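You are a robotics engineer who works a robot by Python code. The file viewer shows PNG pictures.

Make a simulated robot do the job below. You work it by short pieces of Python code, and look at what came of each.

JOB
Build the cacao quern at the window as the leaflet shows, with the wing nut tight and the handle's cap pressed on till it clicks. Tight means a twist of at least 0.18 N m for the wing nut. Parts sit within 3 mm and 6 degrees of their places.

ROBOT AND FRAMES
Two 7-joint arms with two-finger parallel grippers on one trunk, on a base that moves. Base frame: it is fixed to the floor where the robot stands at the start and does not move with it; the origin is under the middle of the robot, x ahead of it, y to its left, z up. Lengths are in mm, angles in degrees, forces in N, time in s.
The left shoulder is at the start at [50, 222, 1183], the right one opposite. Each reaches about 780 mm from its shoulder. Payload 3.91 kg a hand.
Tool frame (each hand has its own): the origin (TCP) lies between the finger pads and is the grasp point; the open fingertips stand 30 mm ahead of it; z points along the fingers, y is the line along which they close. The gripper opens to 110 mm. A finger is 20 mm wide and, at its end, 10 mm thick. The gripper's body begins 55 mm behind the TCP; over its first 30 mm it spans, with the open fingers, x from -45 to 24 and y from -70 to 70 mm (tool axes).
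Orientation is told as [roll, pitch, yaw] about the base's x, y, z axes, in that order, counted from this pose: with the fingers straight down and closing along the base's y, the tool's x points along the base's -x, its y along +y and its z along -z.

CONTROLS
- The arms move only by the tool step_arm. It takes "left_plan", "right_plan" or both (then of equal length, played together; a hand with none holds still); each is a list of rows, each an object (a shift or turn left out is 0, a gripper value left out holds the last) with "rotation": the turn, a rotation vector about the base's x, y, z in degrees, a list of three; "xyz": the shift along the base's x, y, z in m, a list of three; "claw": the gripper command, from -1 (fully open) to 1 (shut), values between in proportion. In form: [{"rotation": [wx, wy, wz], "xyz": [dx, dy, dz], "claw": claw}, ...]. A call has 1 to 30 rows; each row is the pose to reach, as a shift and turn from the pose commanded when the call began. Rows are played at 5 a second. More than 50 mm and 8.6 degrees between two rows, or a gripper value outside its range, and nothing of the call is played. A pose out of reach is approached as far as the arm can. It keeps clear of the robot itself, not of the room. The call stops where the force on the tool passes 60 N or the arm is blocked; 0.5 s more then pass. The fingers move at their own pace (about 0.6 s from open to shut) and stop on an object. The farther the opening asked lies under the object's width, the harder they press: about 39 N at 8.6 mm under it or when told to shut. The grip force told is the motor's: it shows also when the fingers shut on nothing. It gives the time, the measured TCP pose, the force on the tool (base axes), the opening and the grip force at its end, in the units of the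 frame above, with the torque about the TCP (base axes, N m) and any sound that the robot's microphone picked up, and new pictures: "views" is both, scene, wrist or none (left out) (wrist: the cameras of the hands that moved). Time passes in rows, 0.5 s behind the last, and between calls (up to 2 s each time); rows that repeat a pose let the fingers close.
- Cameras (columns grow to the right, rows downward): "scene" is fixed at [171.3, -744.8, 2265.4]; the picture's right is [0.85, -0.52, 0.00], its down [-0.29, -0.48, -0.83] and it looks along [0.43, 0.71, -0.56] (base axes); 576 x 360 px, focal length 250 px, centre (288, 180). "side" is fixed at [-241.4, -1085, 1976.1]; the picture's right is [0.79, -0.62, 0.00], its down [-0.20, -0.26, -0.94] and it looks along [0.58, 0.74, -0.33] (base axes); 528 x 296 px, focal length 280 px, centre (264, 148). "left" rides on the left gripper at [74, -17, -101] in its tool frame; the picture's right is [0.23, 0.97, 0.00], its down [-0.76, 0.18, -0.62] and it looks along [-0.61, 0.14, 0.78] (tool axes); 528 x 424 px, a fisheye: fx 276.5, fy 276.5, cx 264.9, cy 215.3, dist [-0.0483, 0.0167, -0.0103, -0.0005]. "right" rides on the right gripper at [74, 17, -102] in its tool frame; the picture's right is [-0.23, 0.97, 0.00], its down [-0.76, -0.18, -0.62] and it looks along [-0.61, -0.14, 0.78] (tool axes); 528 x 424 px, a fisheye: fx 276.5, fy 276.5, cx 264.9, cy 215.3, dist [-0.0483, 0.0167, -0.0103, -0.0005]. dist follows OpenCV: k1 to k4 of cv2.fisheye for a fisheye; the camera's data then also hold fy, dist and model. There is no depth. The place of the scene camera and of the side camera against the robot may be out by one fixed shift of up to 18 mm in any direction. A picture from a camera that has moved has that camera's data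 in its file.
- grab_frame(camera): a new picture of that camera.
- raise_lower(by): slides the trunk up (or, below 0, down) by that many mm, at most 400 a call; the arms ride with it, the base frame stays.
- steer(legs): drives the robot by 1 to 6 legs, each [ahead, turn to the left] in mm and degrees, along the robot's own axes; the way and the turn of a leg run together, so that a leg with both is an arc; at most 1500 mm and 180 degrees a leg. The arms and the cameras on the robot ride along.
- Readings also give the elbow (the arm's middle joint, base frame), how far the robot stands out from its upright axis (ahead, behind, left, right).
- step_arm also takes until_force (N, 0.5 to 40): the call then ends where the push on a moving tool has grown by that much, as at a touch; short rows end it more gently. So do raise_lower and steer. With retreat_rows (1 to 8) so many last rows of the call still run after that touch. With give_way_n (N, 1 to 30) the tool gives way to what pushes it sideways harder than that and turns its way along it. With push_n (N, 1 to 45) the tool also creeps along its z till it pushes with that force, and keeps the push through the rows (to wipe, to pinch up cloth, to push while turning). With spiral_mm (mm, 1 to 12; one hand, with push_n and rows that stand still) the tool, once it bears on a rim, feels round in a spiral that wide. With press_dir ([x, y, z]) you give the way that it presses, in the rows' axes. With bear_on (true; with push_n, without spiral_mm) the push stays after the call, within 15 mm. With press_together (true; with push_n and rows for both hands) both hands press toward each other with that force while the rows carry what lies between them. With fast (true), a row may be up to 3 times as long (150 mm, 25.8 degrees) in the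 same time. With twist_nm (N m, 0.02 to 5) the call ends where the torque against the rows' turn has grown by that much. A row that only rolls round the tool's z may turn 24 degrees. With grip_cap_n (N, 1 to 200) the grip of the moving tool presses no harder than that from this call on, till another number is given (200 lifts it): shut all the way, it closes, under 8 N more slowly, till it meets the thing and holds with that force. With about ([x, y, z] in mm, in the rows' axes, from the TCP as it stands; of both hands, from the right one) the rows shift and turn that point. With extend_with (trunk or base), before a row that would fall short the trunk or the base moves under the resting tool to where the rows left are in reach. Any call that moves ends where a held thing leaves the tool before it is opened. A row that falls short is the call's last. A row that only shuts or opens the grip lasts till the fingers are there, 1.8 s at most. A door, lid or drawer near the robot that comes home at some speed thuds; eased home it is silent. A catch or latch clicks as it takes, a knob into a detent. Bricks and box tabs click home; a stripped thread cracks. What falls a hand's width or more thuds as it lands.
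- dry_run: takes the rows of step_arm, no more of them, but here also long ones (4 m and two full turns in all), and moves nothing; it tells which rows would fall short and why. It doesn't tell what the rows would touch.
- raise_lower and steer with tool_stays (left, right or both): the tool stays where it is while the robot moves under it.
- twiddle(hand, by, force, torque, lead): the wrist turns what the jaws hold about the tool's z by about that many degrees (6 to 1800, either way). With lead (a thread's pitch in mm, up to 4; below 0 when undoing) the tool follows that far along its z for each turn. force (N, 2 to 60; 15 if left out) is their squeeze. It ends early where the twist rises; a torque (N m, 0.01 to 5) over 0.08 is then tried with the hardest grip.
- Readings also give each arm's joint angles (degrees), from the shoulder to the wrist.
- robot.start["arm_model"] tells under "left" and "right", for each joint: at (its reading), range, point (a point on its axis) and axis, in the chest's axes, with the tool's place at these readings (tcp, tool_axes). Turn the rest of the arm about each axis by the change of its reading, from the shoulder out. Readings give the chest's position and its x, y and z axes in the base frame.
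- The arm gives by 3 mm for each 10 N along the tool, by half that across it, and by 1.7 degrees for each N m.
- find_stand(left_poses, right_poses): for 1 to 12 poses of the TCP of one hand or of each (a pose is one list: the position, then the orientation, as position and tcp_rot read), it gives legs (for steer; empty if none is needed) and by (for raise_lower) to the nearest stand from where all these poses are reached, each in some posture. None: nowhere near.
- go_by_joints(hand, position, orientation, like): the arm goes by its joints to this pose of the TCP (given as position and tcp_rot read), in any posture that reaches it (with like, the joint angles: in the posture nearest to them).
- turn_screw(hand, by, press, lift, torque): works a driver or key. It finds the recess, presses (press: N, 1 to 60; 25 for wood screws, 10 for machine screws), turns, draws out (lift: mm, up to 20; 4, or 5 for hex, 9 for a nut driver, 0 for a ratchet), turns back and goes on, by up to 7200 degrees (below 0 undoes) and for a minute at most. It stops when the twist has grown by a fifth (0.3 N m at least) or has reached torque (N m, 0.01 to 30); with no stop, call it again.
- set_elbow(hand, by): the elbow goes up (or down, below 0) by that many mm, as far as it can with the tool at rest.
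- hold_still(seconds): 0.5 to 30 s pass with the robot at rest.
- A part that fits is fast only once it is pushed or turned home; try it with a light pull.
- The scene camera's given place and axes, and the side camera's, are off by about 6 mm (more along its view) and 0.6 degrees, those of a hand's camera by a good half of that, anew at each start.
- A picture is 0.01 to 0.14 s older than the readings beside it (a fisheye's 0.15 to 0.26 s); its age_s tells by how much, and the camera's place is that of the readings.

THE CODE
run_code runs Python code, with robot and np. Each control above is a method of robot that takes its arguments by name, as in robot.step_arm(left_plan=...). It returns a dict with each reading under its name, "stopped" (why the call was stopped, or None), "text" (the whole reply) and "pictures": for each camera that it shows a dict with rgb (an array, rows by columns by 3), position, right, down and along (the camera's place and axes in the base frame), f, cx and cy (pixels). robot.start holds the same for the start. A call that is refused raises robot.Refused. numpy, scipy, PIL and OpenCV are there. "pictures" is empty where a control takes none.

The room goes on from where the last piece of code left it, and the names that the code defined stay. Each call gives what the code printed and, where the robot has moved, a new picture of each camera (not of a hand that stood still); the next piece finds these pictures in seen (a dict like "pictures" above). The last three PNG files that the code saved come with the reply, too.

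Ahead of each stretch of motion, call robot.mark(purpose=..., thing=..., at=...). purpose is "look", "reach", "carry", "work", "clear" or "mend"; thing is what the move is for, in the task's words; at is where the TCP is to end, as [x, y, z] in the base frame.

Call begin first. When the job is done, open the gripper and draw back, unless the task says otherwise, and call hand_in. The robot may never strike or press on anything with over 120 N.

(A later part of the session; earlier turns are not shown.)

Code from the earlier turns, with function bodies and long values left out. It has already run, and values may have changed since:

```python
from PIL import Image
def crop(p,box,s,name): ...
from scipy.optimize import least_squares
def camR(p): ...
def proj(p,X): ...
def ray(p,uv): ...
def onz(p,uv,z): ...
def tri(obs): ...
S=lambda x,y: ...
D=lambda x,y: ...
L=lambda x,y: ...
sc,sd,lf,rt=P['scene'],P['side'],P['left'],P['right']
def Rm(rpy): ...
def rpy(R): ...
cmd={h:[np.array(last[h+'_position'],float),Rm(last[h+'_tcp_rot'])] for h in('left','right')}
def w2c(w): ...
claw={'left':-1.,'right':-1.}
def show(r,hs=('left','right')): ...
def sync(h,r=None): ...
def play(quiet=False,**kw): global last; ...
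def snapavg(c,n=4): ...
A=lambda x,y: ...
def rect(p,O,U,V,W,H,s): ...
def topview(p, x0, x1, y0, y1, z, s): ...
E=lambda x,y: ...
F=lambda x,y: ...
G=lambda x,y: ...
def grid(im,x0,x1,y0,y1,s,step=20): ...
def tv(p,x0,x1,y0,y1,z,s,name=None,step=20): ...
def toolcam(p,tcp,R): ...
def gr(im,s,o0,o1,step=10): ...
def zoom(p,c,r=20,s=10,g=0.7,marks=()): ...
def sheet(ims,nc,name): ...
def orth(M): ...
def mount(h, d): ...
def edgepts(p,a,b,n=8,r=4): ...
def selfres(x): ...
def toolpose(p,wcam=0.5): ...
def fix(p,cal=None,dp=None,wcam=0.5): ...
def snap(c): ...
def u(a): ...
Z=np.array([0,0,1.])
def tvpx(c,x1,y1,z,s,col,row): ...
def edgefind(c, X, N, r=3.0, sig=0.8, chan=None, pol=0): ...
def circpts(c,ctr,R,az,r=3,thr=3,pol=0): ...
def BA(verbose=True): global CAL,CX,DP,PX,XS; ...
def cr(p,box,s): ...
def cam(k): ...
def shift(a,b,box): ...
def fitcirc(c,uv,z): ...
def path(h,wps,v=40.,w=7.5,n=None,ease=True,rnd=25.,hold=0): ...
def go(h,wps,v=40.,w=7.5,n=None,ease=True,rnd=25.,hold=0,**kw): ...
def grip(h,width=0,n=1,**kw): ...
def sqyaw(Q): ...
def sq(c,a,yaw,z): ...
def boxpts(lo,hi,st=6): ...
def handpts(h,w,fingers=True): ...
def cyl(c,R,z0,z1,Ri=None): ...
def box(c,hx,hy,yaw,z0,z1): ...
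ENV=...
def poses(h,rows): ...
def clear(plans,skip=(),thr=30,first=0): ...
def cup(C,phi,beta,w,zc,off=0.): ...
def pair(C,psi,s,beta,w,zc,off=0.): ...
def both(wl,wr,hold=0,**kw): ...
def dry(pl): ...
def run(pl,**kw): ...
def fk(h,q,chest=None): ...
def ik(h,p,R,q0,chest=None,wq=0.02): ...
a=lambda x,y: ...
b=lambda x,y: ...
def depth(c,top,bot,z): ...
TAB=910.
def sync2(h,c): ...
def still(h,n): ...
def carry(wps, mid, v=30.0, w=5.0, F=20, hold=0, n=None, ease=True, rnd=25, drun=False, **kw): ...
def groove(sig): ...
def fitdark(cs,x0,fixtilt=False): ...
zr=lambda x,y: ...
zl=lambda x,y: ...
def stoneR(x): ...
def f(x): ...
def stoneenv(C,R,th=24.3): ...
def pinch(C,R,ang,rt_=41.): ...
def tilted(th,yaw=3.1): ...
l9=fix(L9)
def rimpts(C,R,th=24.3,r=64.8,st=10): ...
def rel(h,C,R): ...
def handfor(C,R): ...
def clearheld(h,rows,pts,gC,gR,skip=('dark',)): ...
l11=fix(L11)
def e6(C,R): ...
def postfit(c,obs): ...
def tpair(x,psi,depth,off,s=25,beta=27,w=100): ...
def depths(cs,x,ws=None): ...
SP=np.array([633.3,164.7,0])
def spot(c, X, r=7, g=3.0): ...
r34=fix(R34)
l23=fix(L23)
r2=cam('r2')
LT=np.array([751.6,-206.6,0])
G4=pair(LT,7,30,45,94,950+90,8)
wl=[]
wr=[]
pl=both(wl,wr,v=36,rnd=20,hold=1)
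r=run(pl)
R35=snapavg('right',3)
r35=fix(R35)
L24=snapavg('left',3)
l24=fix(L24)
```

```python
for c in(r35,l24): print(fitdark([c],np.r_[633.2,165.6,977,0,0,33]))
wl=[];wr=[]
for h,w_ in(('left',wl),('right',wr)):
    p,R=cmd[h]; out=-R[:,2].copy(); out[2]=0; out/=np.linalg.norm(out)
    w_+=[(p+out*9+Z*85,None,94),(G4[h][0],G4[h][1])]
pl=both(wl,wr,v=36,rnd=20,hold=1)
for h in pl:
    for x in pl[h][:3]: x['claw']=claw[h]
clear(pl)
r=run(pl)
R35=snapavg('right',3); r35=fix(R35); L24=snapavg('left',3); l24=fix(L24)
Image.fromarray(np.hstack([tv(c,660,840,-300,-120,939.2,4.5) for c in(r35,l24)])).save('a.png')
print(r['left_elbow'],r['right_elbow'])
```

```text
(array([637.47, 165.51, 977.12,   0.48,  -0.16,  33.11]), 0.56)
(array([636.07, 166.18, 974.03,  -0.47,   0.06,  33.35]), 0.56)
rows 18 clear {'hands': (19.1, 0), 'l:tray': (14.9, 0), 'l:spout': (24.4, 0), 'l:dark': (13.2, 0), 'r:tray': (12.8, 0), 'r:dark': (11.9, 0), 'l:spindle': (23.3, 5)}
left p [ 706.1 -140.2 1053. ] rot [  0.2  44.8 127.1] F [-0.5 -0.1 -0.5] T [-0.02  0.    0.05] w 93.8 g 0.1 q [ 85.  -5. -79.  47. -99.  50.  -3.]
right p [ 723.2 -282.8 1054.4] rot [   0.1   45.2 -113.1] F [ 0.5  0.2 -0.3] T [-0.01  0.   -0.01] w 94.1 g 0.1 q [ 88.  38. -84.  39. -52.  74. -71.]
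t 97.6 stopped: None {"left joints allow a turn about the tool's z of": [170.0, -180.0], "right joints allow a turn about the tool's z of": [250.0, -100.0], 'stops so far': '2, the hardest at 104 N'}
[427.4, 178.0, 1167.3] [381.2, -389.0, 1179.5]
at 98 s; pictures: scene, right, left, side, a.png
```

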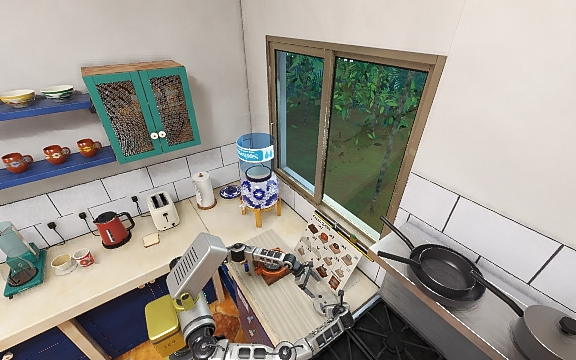

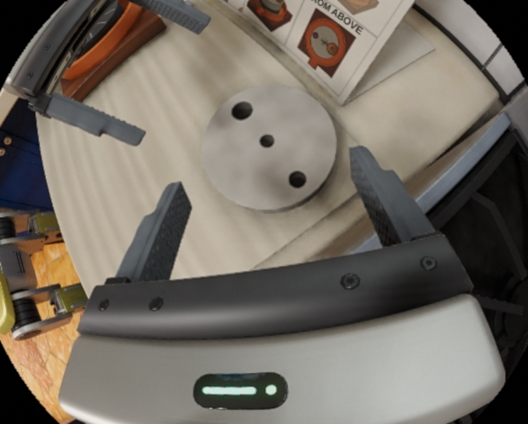

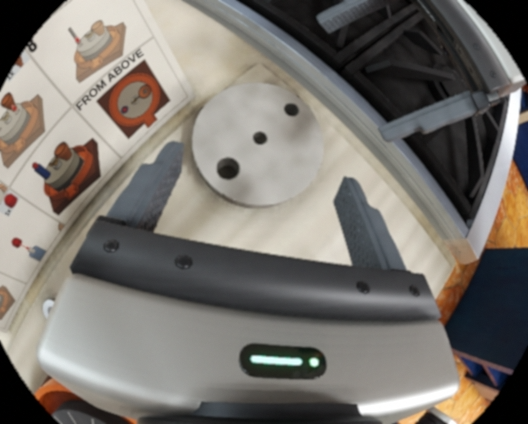

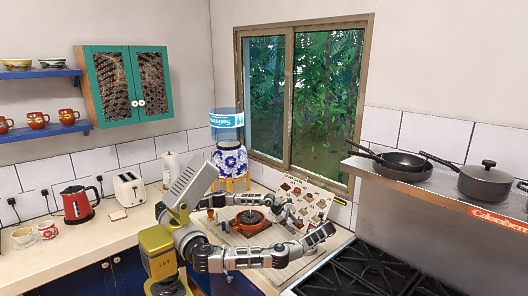

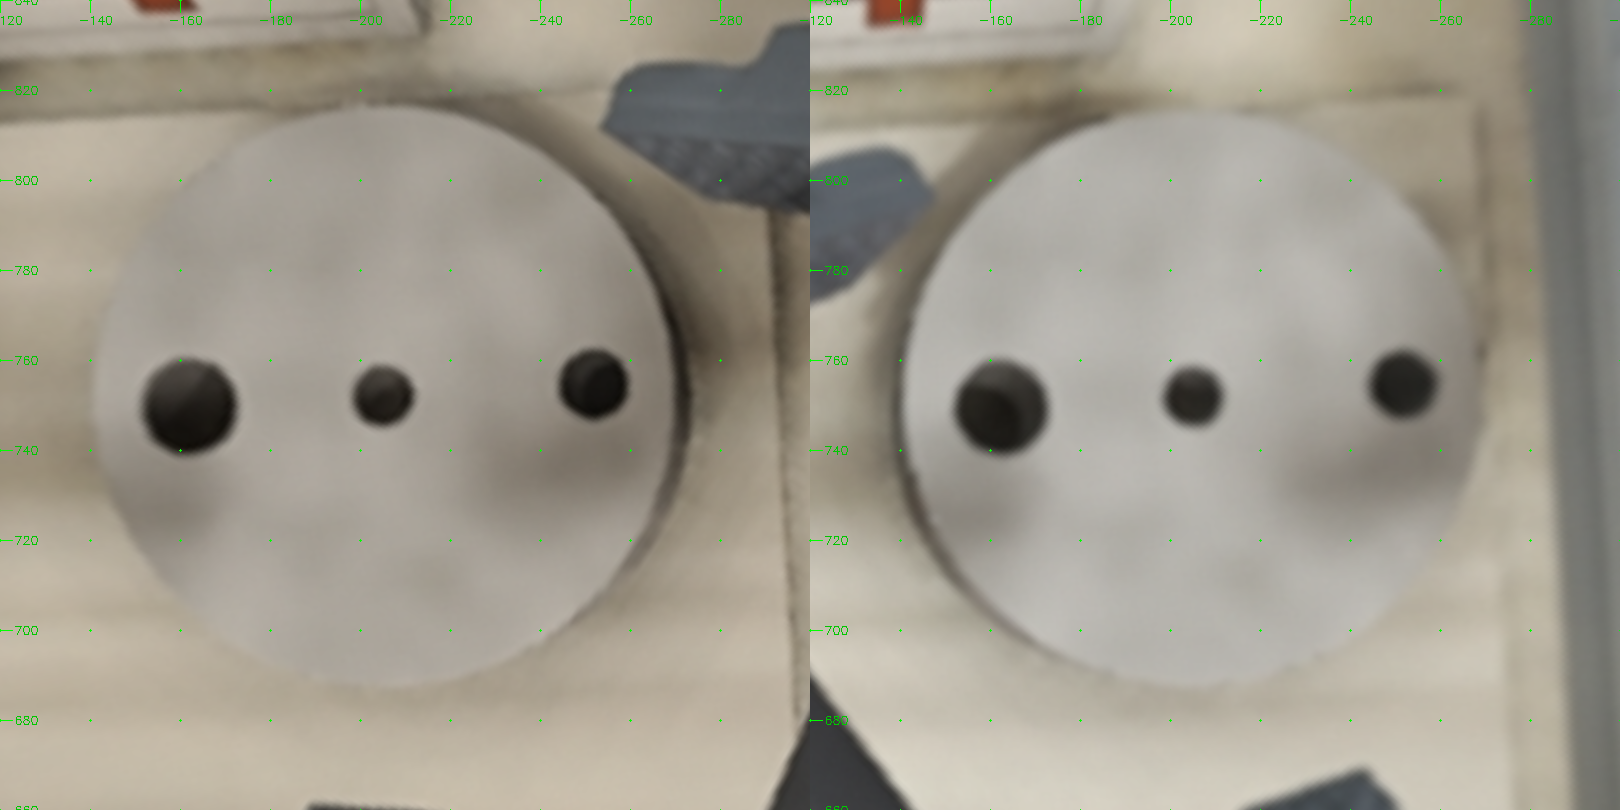

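```python
LT=np.array([752,-205.1,0]); ENV['light']=cyl(LT,64.6,TAB,939.2)
r=robot.raise_lower(by=-90); last=r; show(r); sync('left'); sync('right')
R36=snapavg('right',2); r36=fix(R36); L25=snapavg('left',2); l25=fix(L25)
print(r36['tcp'],l25['tcp'],G4['right'][0]-Z*90,G4['left'][0]-Z*90)
for h,c in(('right',r36),('left',l25)): cmd[h]=[0.5*(c['tcp']+G4[h][0]-Z*90),G4[h][1]]
Ga=pair(LT,7,30,45,94,929.5,5); Gb=pair(LT,7,30,45,94,927,1.0)
pl=both([Ga['left'],Gb['left']],[Ga['right'],Gb['right']],v=4,ease=False,rnd=0,hold=1)
clear(pl); dry(pl)
```

```text
left p [ 706.1 -140.5  963.6] rot [  0.1  44.8 127.1] F [ 0.2  0.6 -0.8] T [-0.02  0.04  0.  ] w 93.8 g 0.0 q [ 86.  -5. -80.  47. -98.  50.  -2.]
right p [ 721.8 -281.3  964.6] rot [   0.1   45.2 -113.1] F [-0.5  0.1  0.4] T [-0.04 -0.02 -0.03] w 94.1 g 0.0 q [ 89.  38. -87.  39. -50.  74. -72.]
t 99.2 stopped: None {'stops so far': '2, the hardest at 104 N'}
[ 722.16 -281.68  964.85] [ 704.93 -140.07  963.64] [ 723.98 -281.91  964.14] [ 706.58 -140.21  964.14]
rows 8 clear {'l:table': (2.9, 7), 'l:light': (0.6, 6), 'r:table': (2.9, 7), 'r:light': (0.6, 6), 'r:stove': (10.8, 5), 'hands': (22.8, 7)}
every row is in reach
at 99 s; pictures: scene, right, left, side
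```

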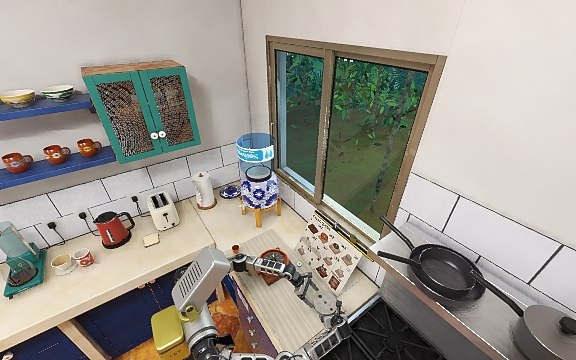

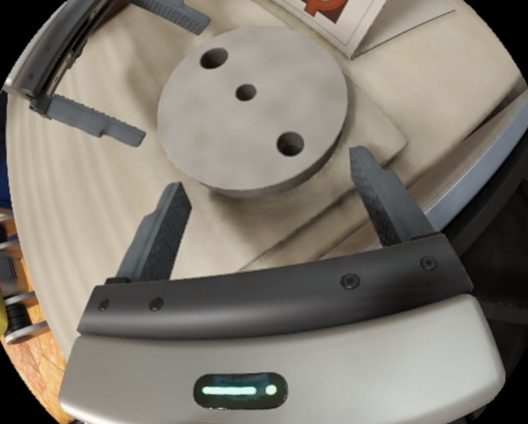

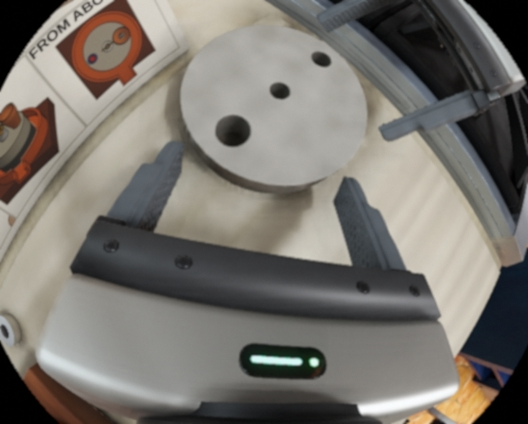

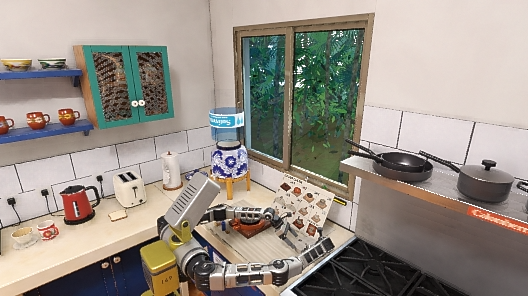

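```python
HOL=[((0,0),6.75),((0,43.2),10.6),((0,-47),7.7)]
def fitrun(cs,x0,passes=(4,2),rim=True):
    x=np.array(x0,float)
    for rs in passes:
        obs=[]; R=stoneR(x)
        for c in cs:
            for k,(ctr,rad) in enumerate(HOL):
                N=np.array([R@u(a) for a in range(0,360,20)]); X=x[:3]+R@np.r_[ctr,0]+rad*N
                if proj(c,X)[:,1].min()<2 or proj(c,X)[:,1].max()>232: continue
                pts,st=edgefind(c,X,N,rs,pol=1); obs.append((c,ctr,rad,pts[st>6],1.))
            if rim:
                N=np.array([R@u(a) for a in range(0,360,10)]); X=x[:3]+64.7*N; uv=proj(c,X); m=(uv[:,1]>6)&(uv[:,1]<230)
                pts,st=edgefind(c,X[m],N[m],min(rs,2.5)); obs.append((c,(0,0),64.7,pts[st>3],0.6))
        def f(x):
            R=stoneR(x); res=[]
            for c,ctr,rad,pts,w in obs:
                if len(pts)==0: continue
                d=ray(c,pts)@R; o=R.T@(c['position']-x[:3]); Q=o-d*(o[2]/d[:,2])[:,None]
                e=np.hypot(Q[:,0]-ctr[0],Q[:,1]-ctr[1])-rad
                res.append(w*(e-(0.8*np.median(e) if rad<20 else 0)))
            return np.concatenate(res+[x[3:5]*0.05])
        s=least_squares(f,x,loss='cauchy',f_scale=0.3); x=s.x
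    return x,round(float(np.median(np.abs(s.fun))),2)
def depths2(cs,x):
    out=[]
    for c in cs:
        w=last[c['h']+'_width']; xx=fitrun([c],x)[0]
        for s in(1,-1):
            q=stoneR(xx).T@(c['tcp']+c['R']@np.array([10,s*w/2,30])-xx[:3]); out.append((c['h'][0],s,float(round(np.hypot(*q[:2]),1)),float(round(-q[2],1))))
    print(out)
y0=np.array([752,-205.1,939.2,0,0,3.2])
for cs in([r35],[l24],[r36],[l25],[r35,l24,r36,l25]): print(fitrun(cs,y0))
r=run(pl,until_force=4)
R37=snapavg('right',2); r37=fix(R37); L26=snapavg('left',2); l26=fix(L26)
y1,e=fitrun([r37,l26],y0); print(y1,e); depths2([r37,l26],y1)
```

```text
(array([ 752.13, -204.87,  938.82,   -0.22,    0.31,    3.15]), 0.1)
(array([ 752.33, -205.94,  937.07,    0.11,    0.79,    3.28]), 0.11)
(array([ 750.95, -204.12,  938.41,   -0.05,    0.51,    3.24]), 0.08)
(array([ 751.76, -205.77,  938.89,    0.12,   -0.18,    3.15]), 0.08)
(array([ 751.8 , -205.24,  939.41,    0.14,    0.68,    3.2 ]), 0.25)
left p [ 707.5 -146.5  940.2] rot [  0.1  44.8 127.2] F [0.  0.5 0.2] T [ 0.04 -0.03  0.04] w 93.5 g 0.1 q [ 84.  -7. -81.  44. -99.  48.  -4.]
right p [ 723.3 -274.7  940.7] rot [   0.1   45.2 -113.1] F [0.3 0.3 0. ] T [-0.02  0.    0.  ] w 94.1 g 0.0 q [ 86.  38. -87.  40. -50.  71. -73.]
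t 101.2 stopped: None {"left joints allow a turn about the tool's z of": [160.0, -180.0], "right joints allow a turn about the tool's z of": [260.0, -100.0], 'stops so far': '2, the hardest at 104 N'}
[ 752.25 -204.21  939.87   -0.19    0.48    3.01] 0.2
[('r', 1, 68.2, 12.7), ('r', -1, 66.4, 12.8), ('l', 1, 65.9, 12.5), ('l', -1, 65.6, 12.7)]
at 101 s; pictures: scene, right, left, side
```

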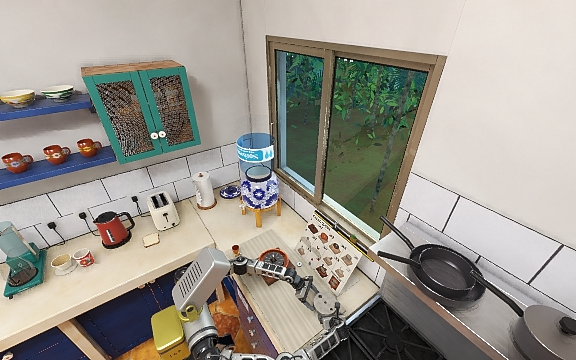

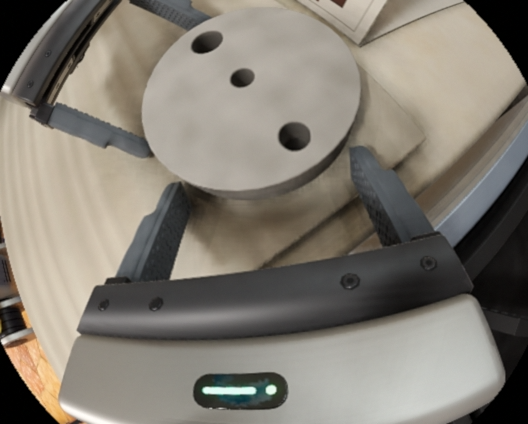

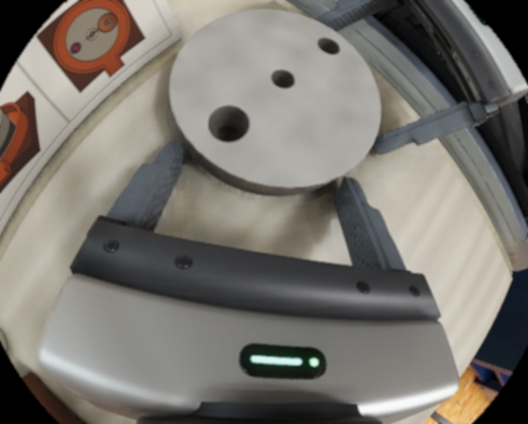

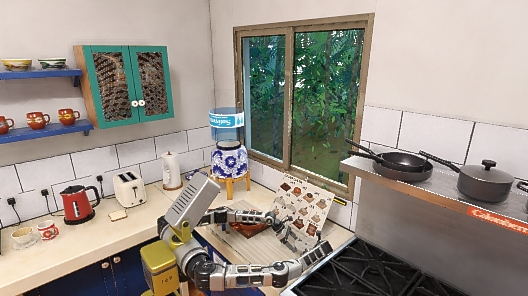

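```python
robot.mark(purpose='carry',thing='light runner stone',at=[628,92,1005])
mid=y1[:3]-Z*13
r=carry([((0,0,-1.0),)],mid,F=30,n=1,ease=False,hold=6)
R38=snapavg('right',2); r38=fix(R38); L27=snapavg('left',2); l27=fix(L27)
y2,e=fitrun([r38,l27],y1); print(y2,e); depths2([r38,l27],y2)
```

```text
left p [ 712.5 -154.5  941. ] rot [  0.   43.5 128.1] F [-11.8  29.1   3.4] T [0.3  0.26 0.18] w 96.6 g 12.2 q [ 84. -11. -80.  38. -98.  49.  -6.]
right p [ 723.6 -272.1  941.4] rot [   0.6   44.2 -116.2] F [  9.3 -26.7   1.1] T [-0.23  0.26 -0.94] w 98.2 g 15.6 q [ 87.  40. -88.  45. -52.  67. -67.]
t 102.8 stopped: None {'left_mean force': [-9.8, 23.55, 3.45], 'right_mean force': [7.43, -20.92, 1.13], "left joints allow a turn about the tool's z of": [160.0, -180.0], "right joints allow a turn about the tool's z of": [250.0, -100.0], 'stops so far': '2, the hardest at 104 N'}
[ 755.4  -208.95  939.78   -0.36    0.14    2.35] 0.13
[('r', 1, 65.3, 12.6), ('r', -1, 65.3, 13.2), ('l', 1, 65.0, 13.3), ('l', -1, 65.3, 13.5)]
at 103 s; pictures: scene, right, left, side
```

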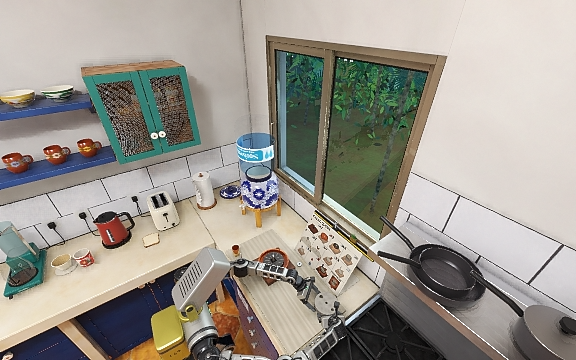

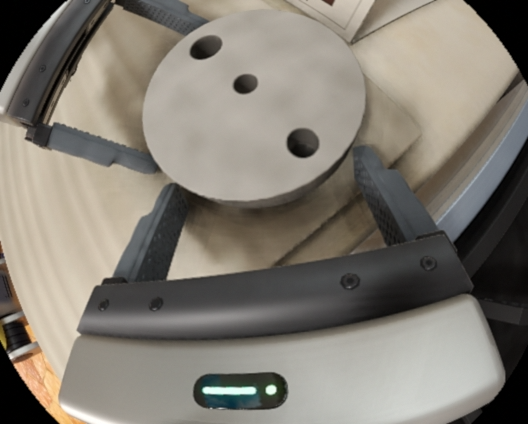

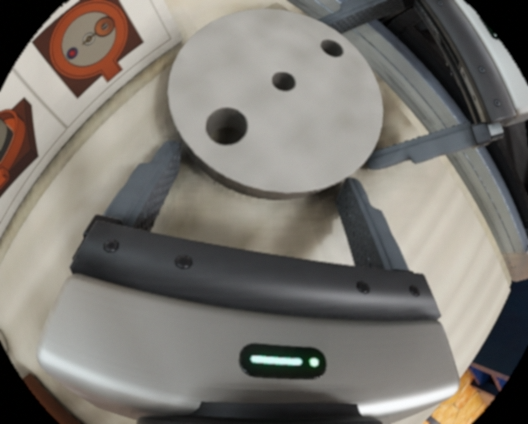

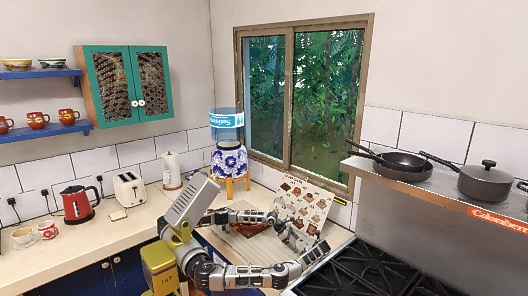

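```python
mid=y2[:3]-Z*13
wps=[((-3,6,22),),((-40,85,40),)]
pl=carry(wps,mid,v=9,drun=True,rnd=10); clear(pl,skip=('light',)); dry(pl)
r=carry(wps,mid,v=9,F=30,rnd=10,hold=1)
R39=snapavg('right',2); r39=fix(R39); L28=snapavg('left',2); l28=fix(L28)
def rel6(c,x): return c['R'].T@(x[:3]-c['tcp']),c['R'].T@stoneR(x)
def guess(c,g): return e6(c['tcp']+c['R']@g[0],c['R']@g[1])
gr_=rel6(r38,y2); gl_=rel6(l27,y2)
y3,e=fitrun([r39,l28],0.5*(guess(r39,gr_)+guess(l28,gl_))); print(y3,e); depths2([r39,l28],y3)
```

```text
rows 16 clear {'hands': (9.9, 15), 'l:table': (4.8, 0), 'r:table': (5.0, 0), 'r:stove': (13.2, 0)}
every row is in reach
left p [673.1 -69.1 974.9] rot [ -0.3  42.7 129. ] F [-6.6 30.8 -5.6] T [0.5  0.32 0.51] w 97.7 g 16.1 q [  87.   12.  -82.   73. -103.   54.   11.]
right p [ 686.5 -186.6  976.8] rot [   0.6   43.3 -115.9] F [  7.9 -30.8  -4.9] T [-0.5  -0.01 -0.96] w 98.2 g 18.8 q [ 93.  44. -91.  72. -60.  57. -45.]
t 106.5 stopped: None {"left joints allow a turn about the tool's z of": [180.0, -170.0], "right joints allow a turn about the tool's z of": [250.0, -130.0], 'stops so far': '2, the hardest at 104 N'}
[ 717.21 -123.59  973.44   -0.99   -0.77    2.65] 0.26
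[('r', 1, 65.2, 12.3), ('r', -1, 65.1, 11.0), ('l', 1, 64.9, 12.9), ('l', -1, 65.3, 12.8)]
at 106 s; pictures: scene, right, left, side
```

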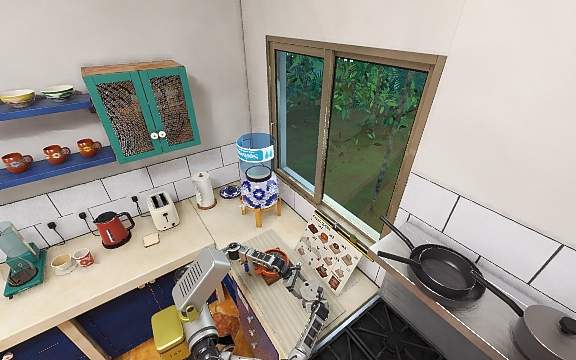

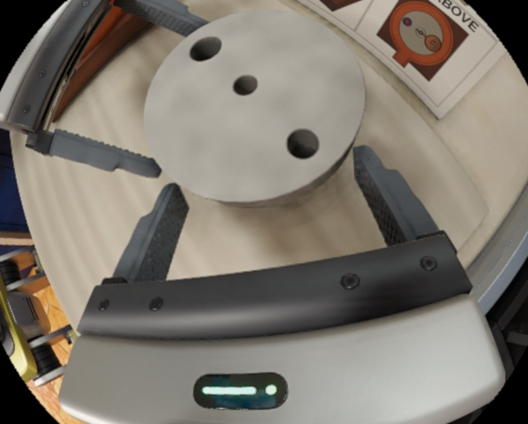

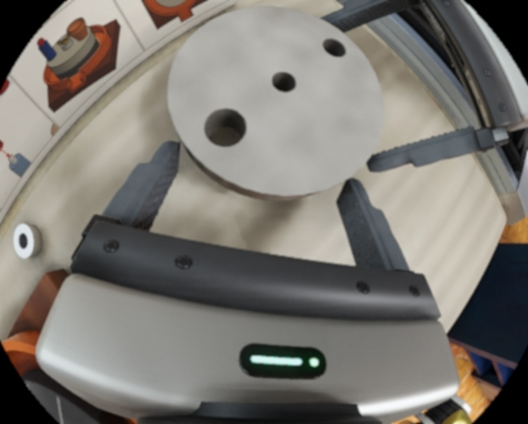

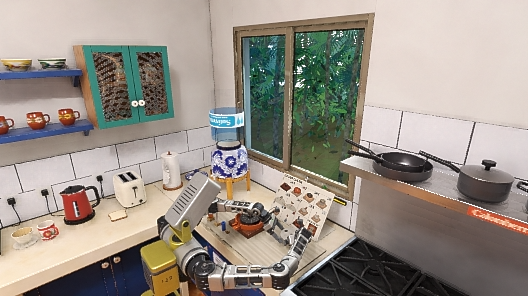

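```python
SP=np.array([635,165.5,0]); ENV['spindle']=cyl(SP,8,940,1031)
mid=y3[:3]-Z*13
d=np.array([663,93,1073])-y3[:3]
wps=[((-15,62,d[2]*0.85),(0.5,0.4,0)),((-30,120,d[2]),(0.9,0.7,0)),(d,(0.9,0.7,0))]
pl=carry(wps,mid,v=10.5,drun=True,rnd=25); clear(pl,skip=('light',)); print(len(pl['left'])); dry(pl)
```

```text
rows 31 clear {'hands': (10.2, 30), 'l:spindle': (26.0, 30)}
31
Traceback (most recent call last):
  File "code75", line 6, in <module>
    pl=carry(wps,mid,v=10.5,drun=True,rnd=25); clear(pl,skip=('light',)); print(len(pl['left'])); dry(pl)
                                                                                                  ~~~^^^^
  File "code30", line 56, in dry
    def dry(pl): print(robot.dry_run(**{h+'_plan':v for h,v in pl.items()})['text'])
                       ~~~~~~~~~~~~~^^^^^^^^^^^^^^^^^^^^^^^^^^^^^^^^^^^^^^^
Refused: the rows must be a list of 1 to 30 entries
at 106 s; pictures: none, as the robot has not moved
```

```python
pl=carry(wps,mid,v=10.5,n=29,hold=1,drun=True,rnd=25); clear(pl,skip=('light',)); t=robot.dry_run(left_plan=pl['left'],right_plan=pl['right'])['text']; print(t)
if 'every row' in t:
    r=carry(wps,mid,v=10.5,n=29,hold=1,F=30,rnd=25)
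    R40=snapavg('right',3); r40=fix(R40); L29=snapavg('left',3); l29=fix(L29)
    y4,e=fitrun([r40,l29],0.5*(guess(r40,gr_)+guess(l29,gl_))); print(y4,e); depths2([r40,l29],y4)
    sheet([zoom(L29,proj(l29,SP+Z*1030.4)[0],50,8,0.8,marks=proj(l29,[SP+Z*1030.4,SP+Z*976]))],1,'a.png')
```

```text
rows 30 clear {'hands': (10.2, 29), 'l:spindle': (26.0, 29)}
every row is in reach
left p [ 618.4  149.3 1075.8] rot [ -0.4  42.2 129.4] F [-2.6 29.  -4.7] T [0.51 0.19 0.89] w 97.2 g 14.8 q [ 92.  49. -69.  97. -86.  69.  -1.]
right p [ 632.5   32.7 1074.3] rot [  -1.4   43.8 -116.5] F [  1.4 -28.2  -5.3] T [-0.44  0.16 -0.69] w 98.1 g 17.9 q [106.  23. -93.  79. -68.  53.  -9.]
t 112.8 stopped: None {"left joints allow a turn about the tool's z of": [160.0, -170.0], "right joints allow a turn about the tool's z of": [230.0, -160.0], 'stops so far': '2, the hardest at 104 N'}
[ 662.59   95.54 1073.16    1.12    0.05    3.47] 0.23
[('r', 1, 65.1, 12.7), ('r', -1, 65.1, 11.6), ('l', 1, 65.0, 12.1), ('l', -1, 65.3, 13.0)]
at 113 s; pictures: scene, right, left, side, a.png
```

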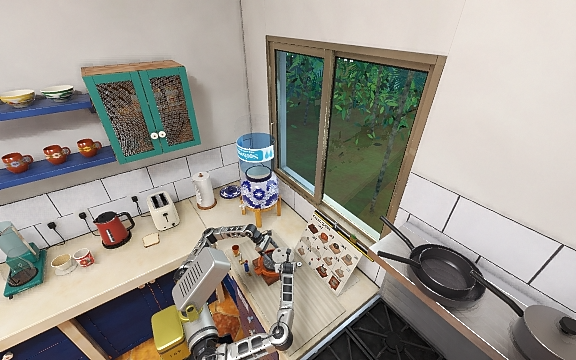

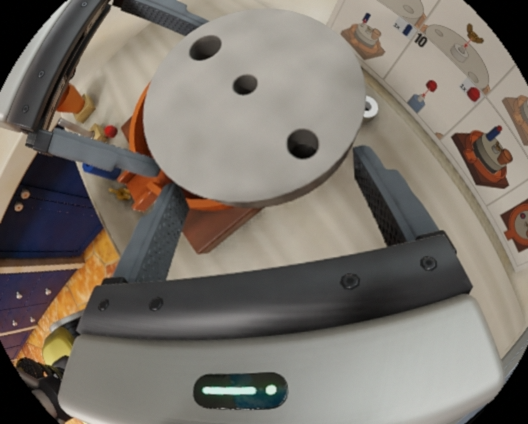

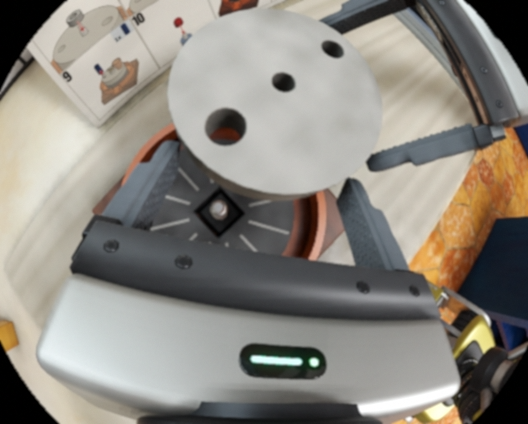

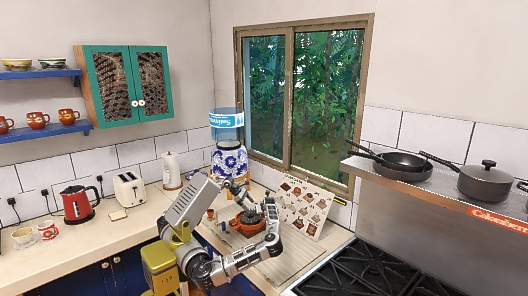

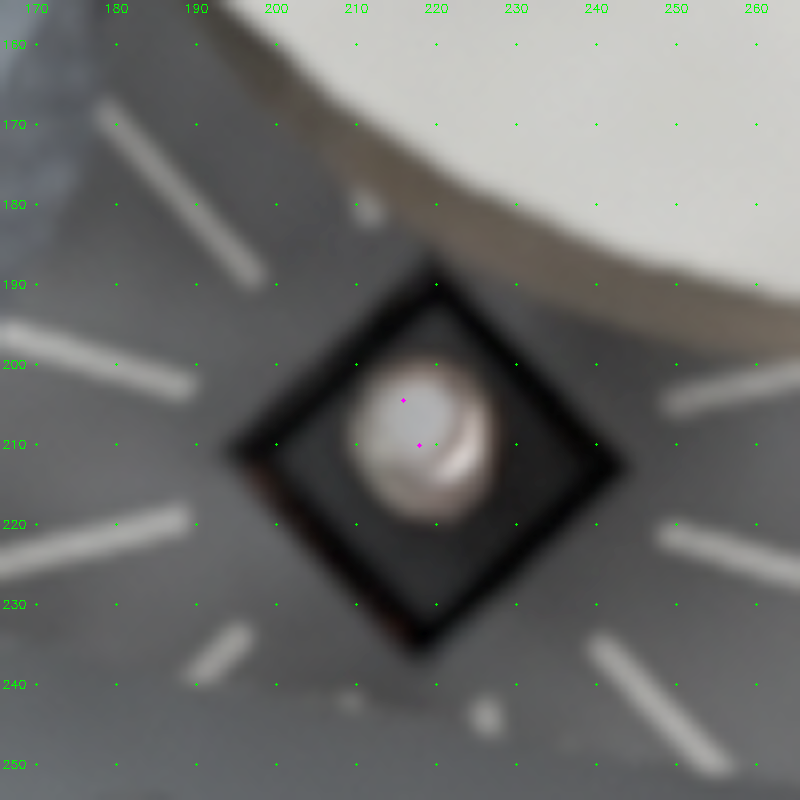

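```python
tipL=onz(l29,(217.3,206.2),1030.4)[0]; print(tipL,onz(l29,(218.7,212),976))
yl=fitrun([l29],y4)[0]; yr=fitrun([r40],y4)[0]; print(yl,yr)
TR_=29.
def botc(y): return y[:3]-TR_*stoneR(y)[:,2]
print(botc(yl),botc(yr),botc(y4))
SP=np.r_[0.5*(tipL[:2]+onz(l29,(218.7,212),976)[0,:2]),0]
d=SP+Z*1041.5-botc(yl); print(d)
r=carry([(d*np.array([1,1,0])+Z*0,(-0.8,0,0)),(d,(-0.8,0,0))],botc(y4),v=8,F=30,hold=2,rnd=4)
R41=snapavg('right',3); r41=fix(R41); L30=snapavg('left',3); l30=fix(L30)
y5,e=fitrun([r41,l30],0.5*(guess(r41,gr_)+guess(l30,gl_))); print(y5,e,botc(y5)); depths2([r41,l30],y5)
for c in(r41,l30):
    y=fitrun([c],y5)[0]; print(y,botc(y))
Image.fromarray(np.hstack([tv(c,520,750,50,280,971,3.6) for c in(r41,l30)])).save('a.png')
```

```text
[ 633.65  165.51 1030.4 ] [[633.42 165.95 976.  ]]
[ 662.7    94.82 1072.18    1.09   -0.18    3.48] [ 662.87   96.26 1072.87    0.54    0.13    3.63]
[ 662.79   95.37 1043.19] [ 662.81   96.53 1043.87] [ 662.56   96.11 1044.16]
[-29.25  70.36  -1.69]
left p [ 588.5  219.1 1074.7] rot [ -0.1  42.8 130.1] F [-1.9 28.7 -5.5] T [0.57 0.09 1.02] w 97.4 g 15.8 q [ 88.  62. -65. 102. -79.  71.  -9.]
right p [ 603.7  103.3 1075.4] rot [  -0.9   43.5 -115.9] F [  2.8 -29.6  -2.7] T [-0.4   0.24 -0.78] w 98.1 g 18.0 q [109.  13. -95.  79. -72.  49.   2.]
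t 116.0 stopped: None {'left_mean force': [-1.98, 29.21, -6.31], 'right_mean force': [1.45, -29.36, -2.84], "left joints allow a turn about the tool's z of": [160.0, -180.0], "right joints allow a turn about the tool's z of": [230.0, -170.0], 'stops so far': '2, the hardest at 104 N'}
[ 633.56  167.15 1073.26    0.35   -0.06    3.66] 0.16 [ 633.59  167.33 1044.26]
[('r', 1, 65.1, 12.8), ('r', -1, 65.1, 11.4), ('l', 1, 64.9, 11.8), ('l', -1, 65.2, 13.1)]
[ 633.65  167.53 1072.7     0.57   -0.41    3.79] [ 633.85  167.82 1043.7 ]
[ 633.87  165.28 1071.71    0.87   -0.29    3.89] [ 634.02  165.72 1042.72]
at 116 s; pictures: scene, right, left, side, a.png
```

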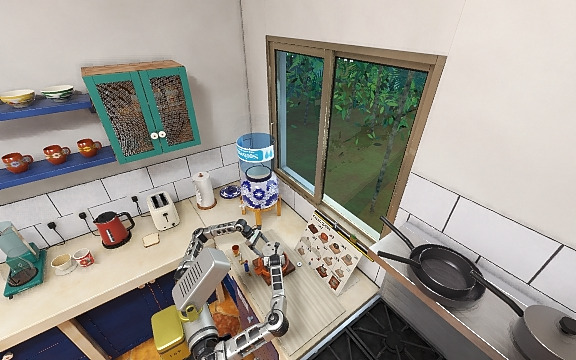

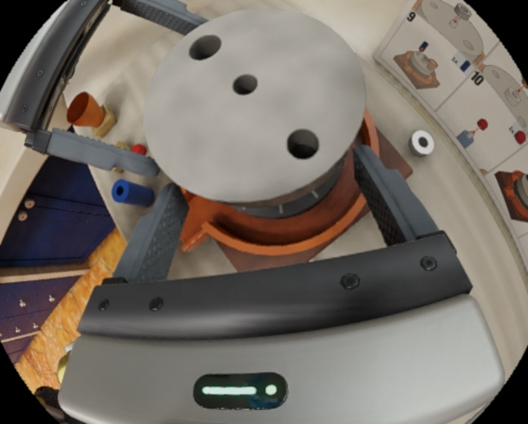

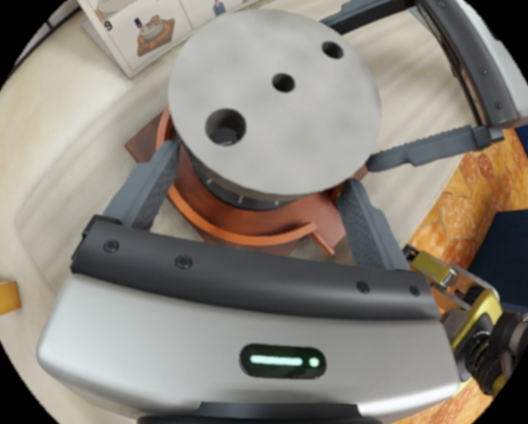

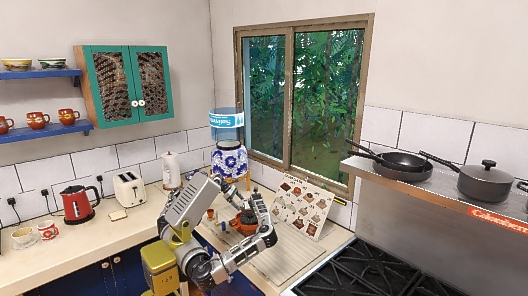

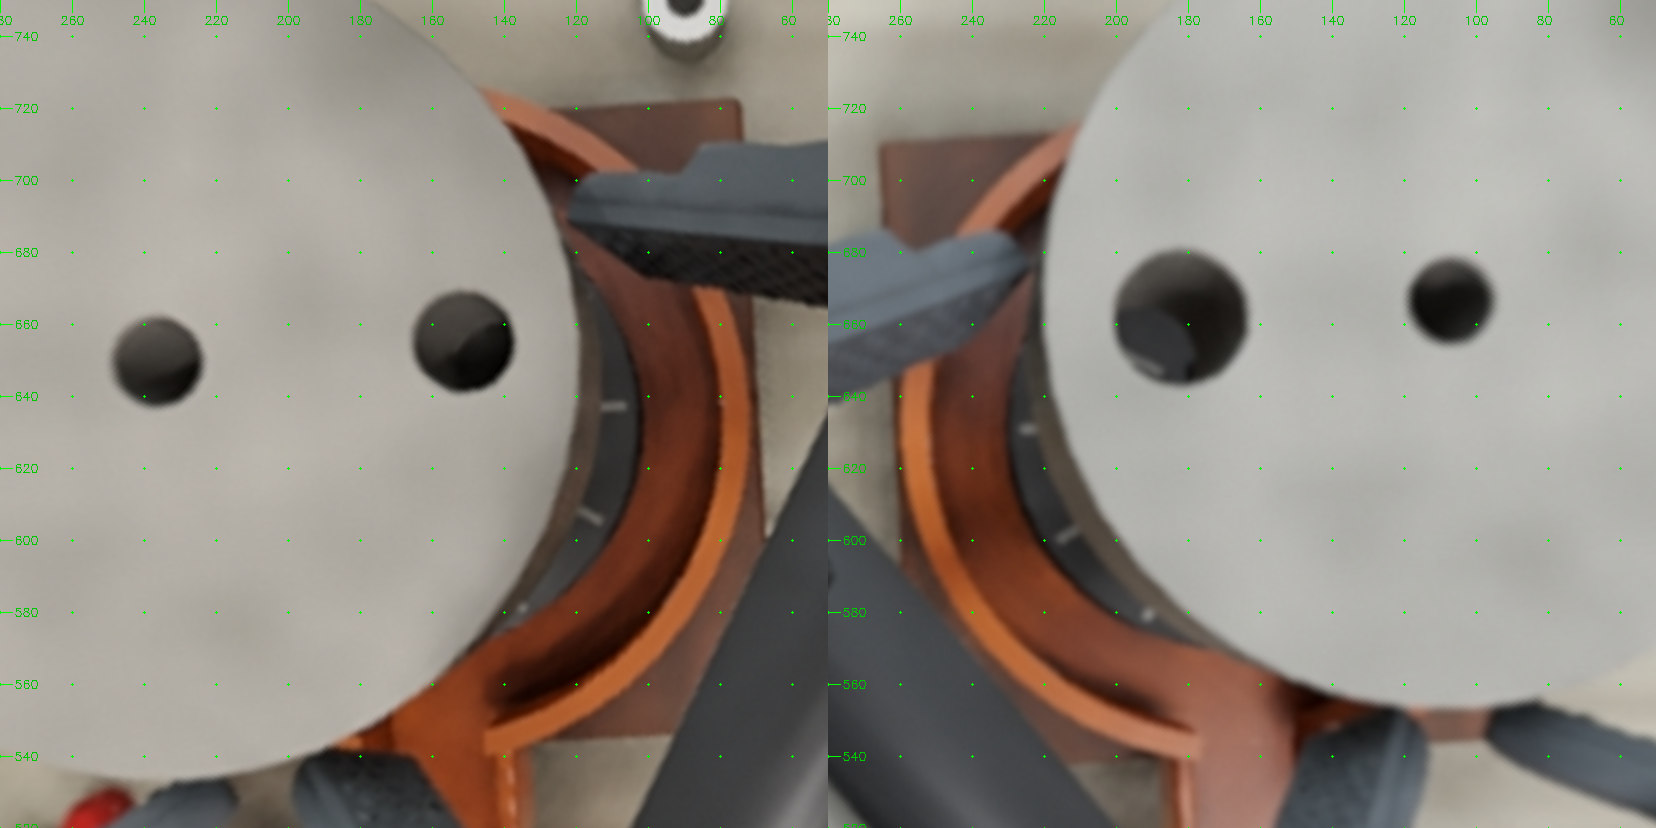

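```python
def netF(r):
    k='mean force' if 'left_mean force' in r else 'ft_force'
    return np.array(r['left_'+k])+np.array(r['right_'+k])
def lower(dz,dxy=(0,0),v=3.5,**kw):
    m=0.5*(np.array(last['left_position'])+np.array(last['right_position']))+np.array([37,6,-45])
    r=carry([((dxy[0],dxy[1],-dz),)],m,v=v,F=30,ease=False,rnd=0,quiet=True,**kw)
    print('z',r['left_position'][2],r['right_position'][2],'net',netF(r),r['stopped']); return r
r=lower(16,(-0.4,-0.1),hold=2)
F_=netF(r)
if F_[2]<-6 and not r['stopped']:
    r=lower(14,v=3,hold=2)
R42=snapavg('right',3); r42=fix(R42); L31=snapavg('left',3); l31=fix(L31)
y6,e=fitrun([r42,l31],0.5*(guess(r42,gr_)+guess(l31,gl_))); print(y6,e,botc(y6)); depths2([r42,l31],y6)
sheet([zoom(R42,(246,85),25,14,0.6),zoom(L31,(283,82),25,14,0.6)],2,'a.png')
```

```text
z 1059.4 1057.0 net [ 0.    0.23 -8.59] None
z 1044.5 1044.5 net [ 0.08 -3.54 -8.13] None
[ 634.25  165.39 1041.71    0.5     0.1     3.66] 0.18 [ 634.2   165.65 1012.71]
[('r', 1, 65.0, 12.8), ('r', -1, 65.0, 11.6), ('l', 1, 64.9, 11.7), ('l', -1, 65.2, 13.1)]
at 119 s; pictures: scene, right, left, side, a.png
```

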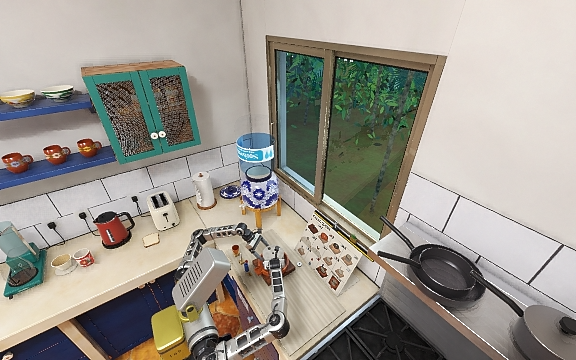

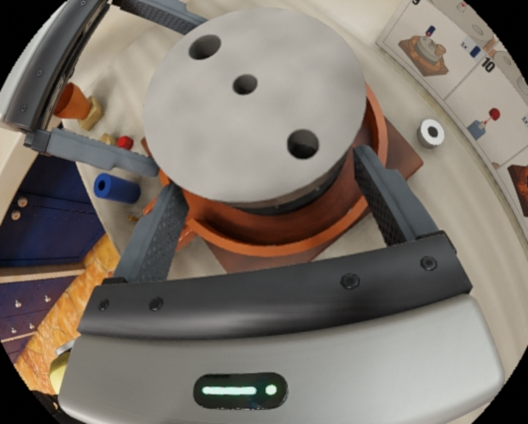

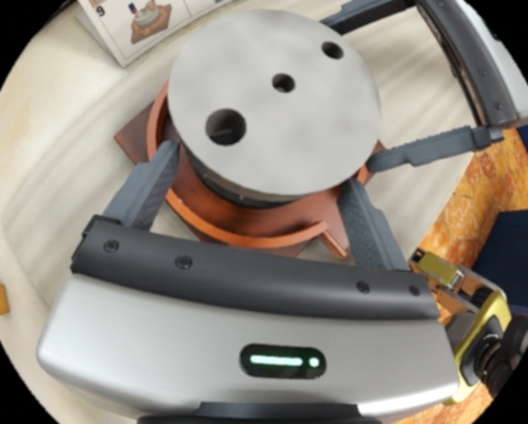

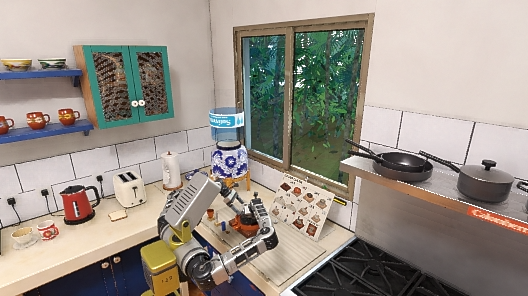

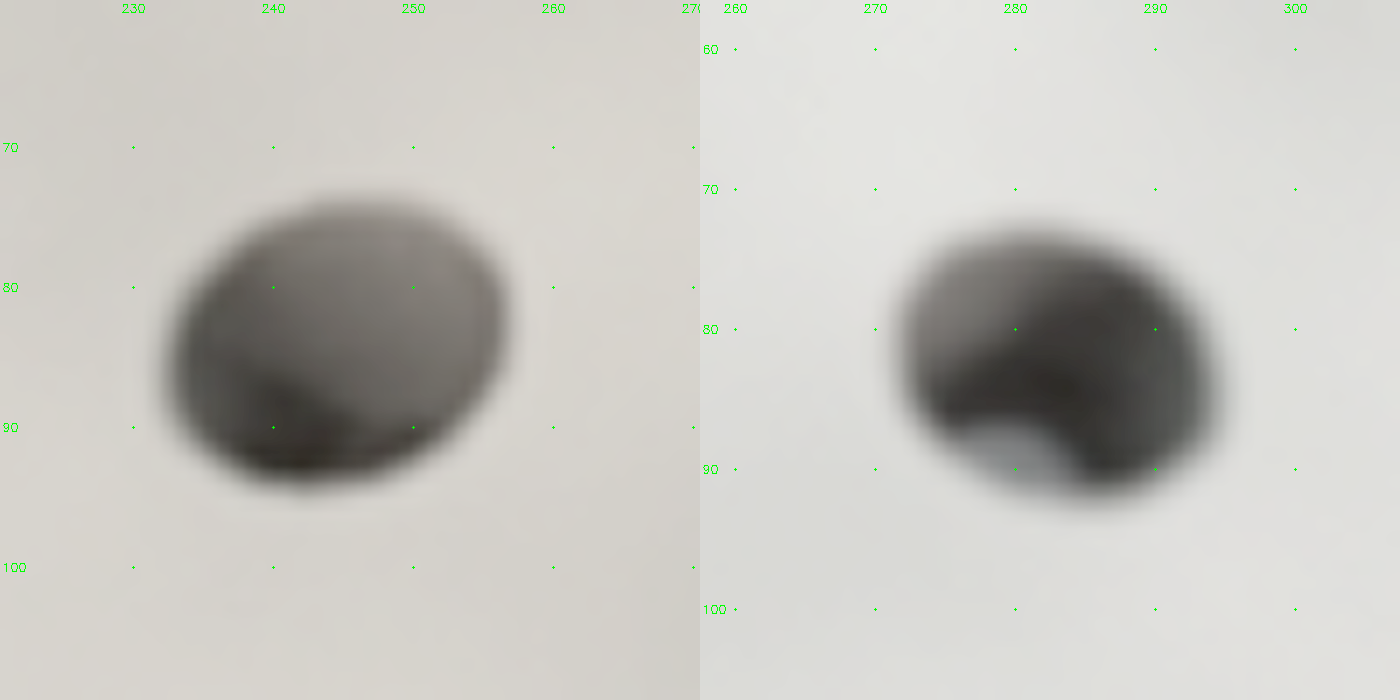

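```python
r=lower(32,(0,-0.8),v=4.5,hold=1)
print(r['left_ft_force'],r['right_ft_force'])
if not r['stopped'] and netF(r)[2]<-3:
    r=lower(9,v=1.8,until_force=5); show(r)
R43=snapavg('right',3); r43=fix(R43); L32=snapavg('left',3); l32=fix(L32)
y7,e=fitrun([r43,l32],0.5*(guess(r43,gr_)+guess(l32,gl_))); print(y7,e,botc(y7)); depths2([r43,l32],y7)
```

```text
z 1013.5 1011.3 net [-0.4 -2.2 -8.3] None
[-1.2, 29.2, -5.0] [0.8, -31.4, -3.3]
z 1012.8 1012.6 net [-4.8 -0.9  0.7] stopped in row 2 (right hand): the force on the tool changed by as much as was asked; the commanded pose now lies on the row's line, as far along as the tool got
left p [ 586.4  221.6 1012.8] rot [ -0.1  42.2 130.6] F [-3.4  4.9 -0.2] T [0.12 0.06 0.14] w 94.2 g 2.5 q [ 80.  64. -68. 106. -84.  63. -10.]
right p [ 603.1   99.8 1012.6] rot [  -0.9   43.  -116.2] F [-1.4 -5.8  0.9] T [-0.06 -0.02 -0.2 ] w 93.8 g 2.4 q [104.  14. -99.  83. -78.  43.   4.]
t 122.2 stopped: stopped in row 2 (right hand): the force on the tool changed by as much as was asked; the commanded pose now lies on the row's line, as far along as the tool got {"left joints allow a turn about the tool's z of": [160.0, -180.0], "right joints allow a turn about the tool's z of": [230.0, -170.0], 'stops so far': '2, the hardest at 104 N', 'stopped in row 2 (right hand)': "the force on the tool changed by as much as was asked; the commanded pose now lies on the row's line, as far along as the tool got"}
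[ 633.64  166.01 1006.47    0.11    0.34    2.89] 0.19 [633.47 166.06 977.47]
[('r', 1, 65.5, 9.9), ('r', -1, 65.2, 8.6), ('l', 1, 65.1, 10.1), ('l', -1, 65.7, 10.3)]
at 122 s; pictures: scene, right, left, side
```

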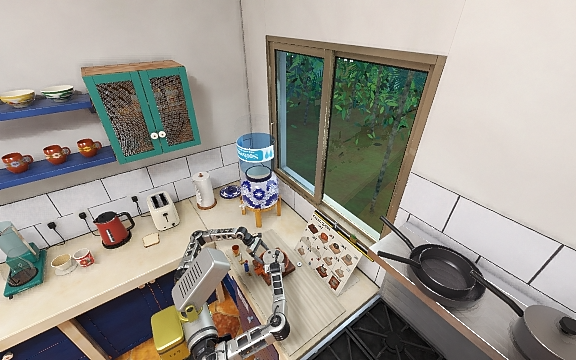

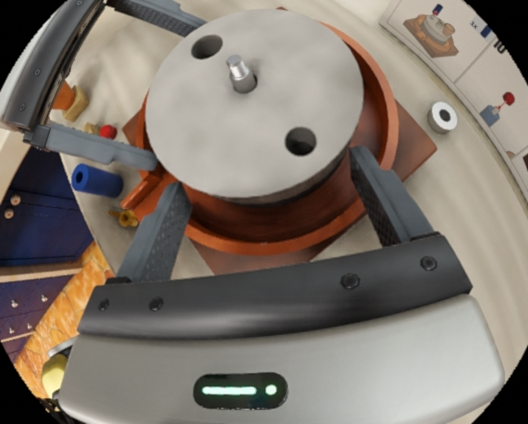

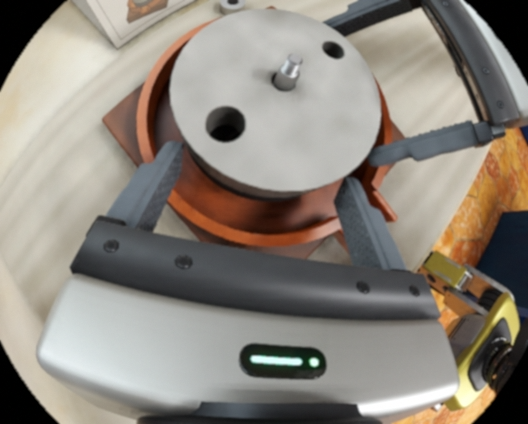

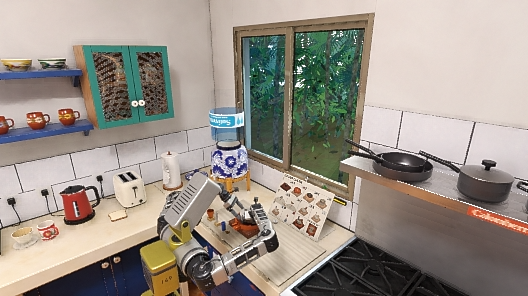

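```python
sync2('left',l32); sync2('right',r43)
SP=np.array([633.6,165.9,0]); ZT=1006.
ENV.update(spindle=cyl(SP,6,940,1030.5),light=cyl(SP,64.7,976,ZT),dark=cyl(SP,65,948,976),tray=cyl(SP,94.5,940,971,88))
def tiltR(phi,beta): return cup(np.zeros(3),phi,beta,0,0)[1]
PEG=np.array([-10,-59.8,30.])
def pegpose(az,z,phi,beta=44):
    R=tiltR(phi,beta); return SP+43.2*u(az)+Z*z-R@PEG,R
pL,RL=cmd['left']; pR,RR=cmd['right']
pg=pegpose(92.9,ZT+7,130)
pl=both([(pL+u(127)*6+Z*3,None,99),(pL+u(127)*8+Z*36,None,110),pg],[(pR+u(-113)*6+Z*3,None,99),(pR+u(-113)*50+Z*50,),((500,-130,1090),Rm((0,30,-125)))],v=34,rnd=10,hold=1)
for h in pl:
    for x in pl[h][:3]: x['claw']=w2c(99)
# the left hand's way is short: let it finish in the same time
clear(pl); dry(pl)
print([np.round(np.array(x['xyz'])*1000).tolist() for x in pl['left']])
```

```text
rows 12 clear {'hands': (20.7, 0), 'l:tray': (13.8, 0), 'l:spout': (23.4, 0), 'l:dark': (17.0, 0), 'l:light': (4.1, 0), 'r:tray': (16.6, 0), 'r:spout': (28.7, 0), 'r:dark': (22.0, 0), 'r:light': (7.0, 0), 'l:spindle': (23.2, 10)}
every row is in reach
[[-2.0, 2.0, 1.0], [-4.0, 5.0, 8.0], [-4.0, 5.0, 17.0], [-4.0, 6.0, 26.0], [-5.0, 6.0, 35.0], [-6.0, -2.0, 35.0], [-6.0, -11.0, 33.0], [-7.0, -20.0, 32.0], [-8.0, -29.0, 31.0], [-9.0, -37.0, 30.0], [-9.0, -40.0, 29.0], [-9.0, -40.0, 29.0]]
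at 122 s; pictures: scene, side
```

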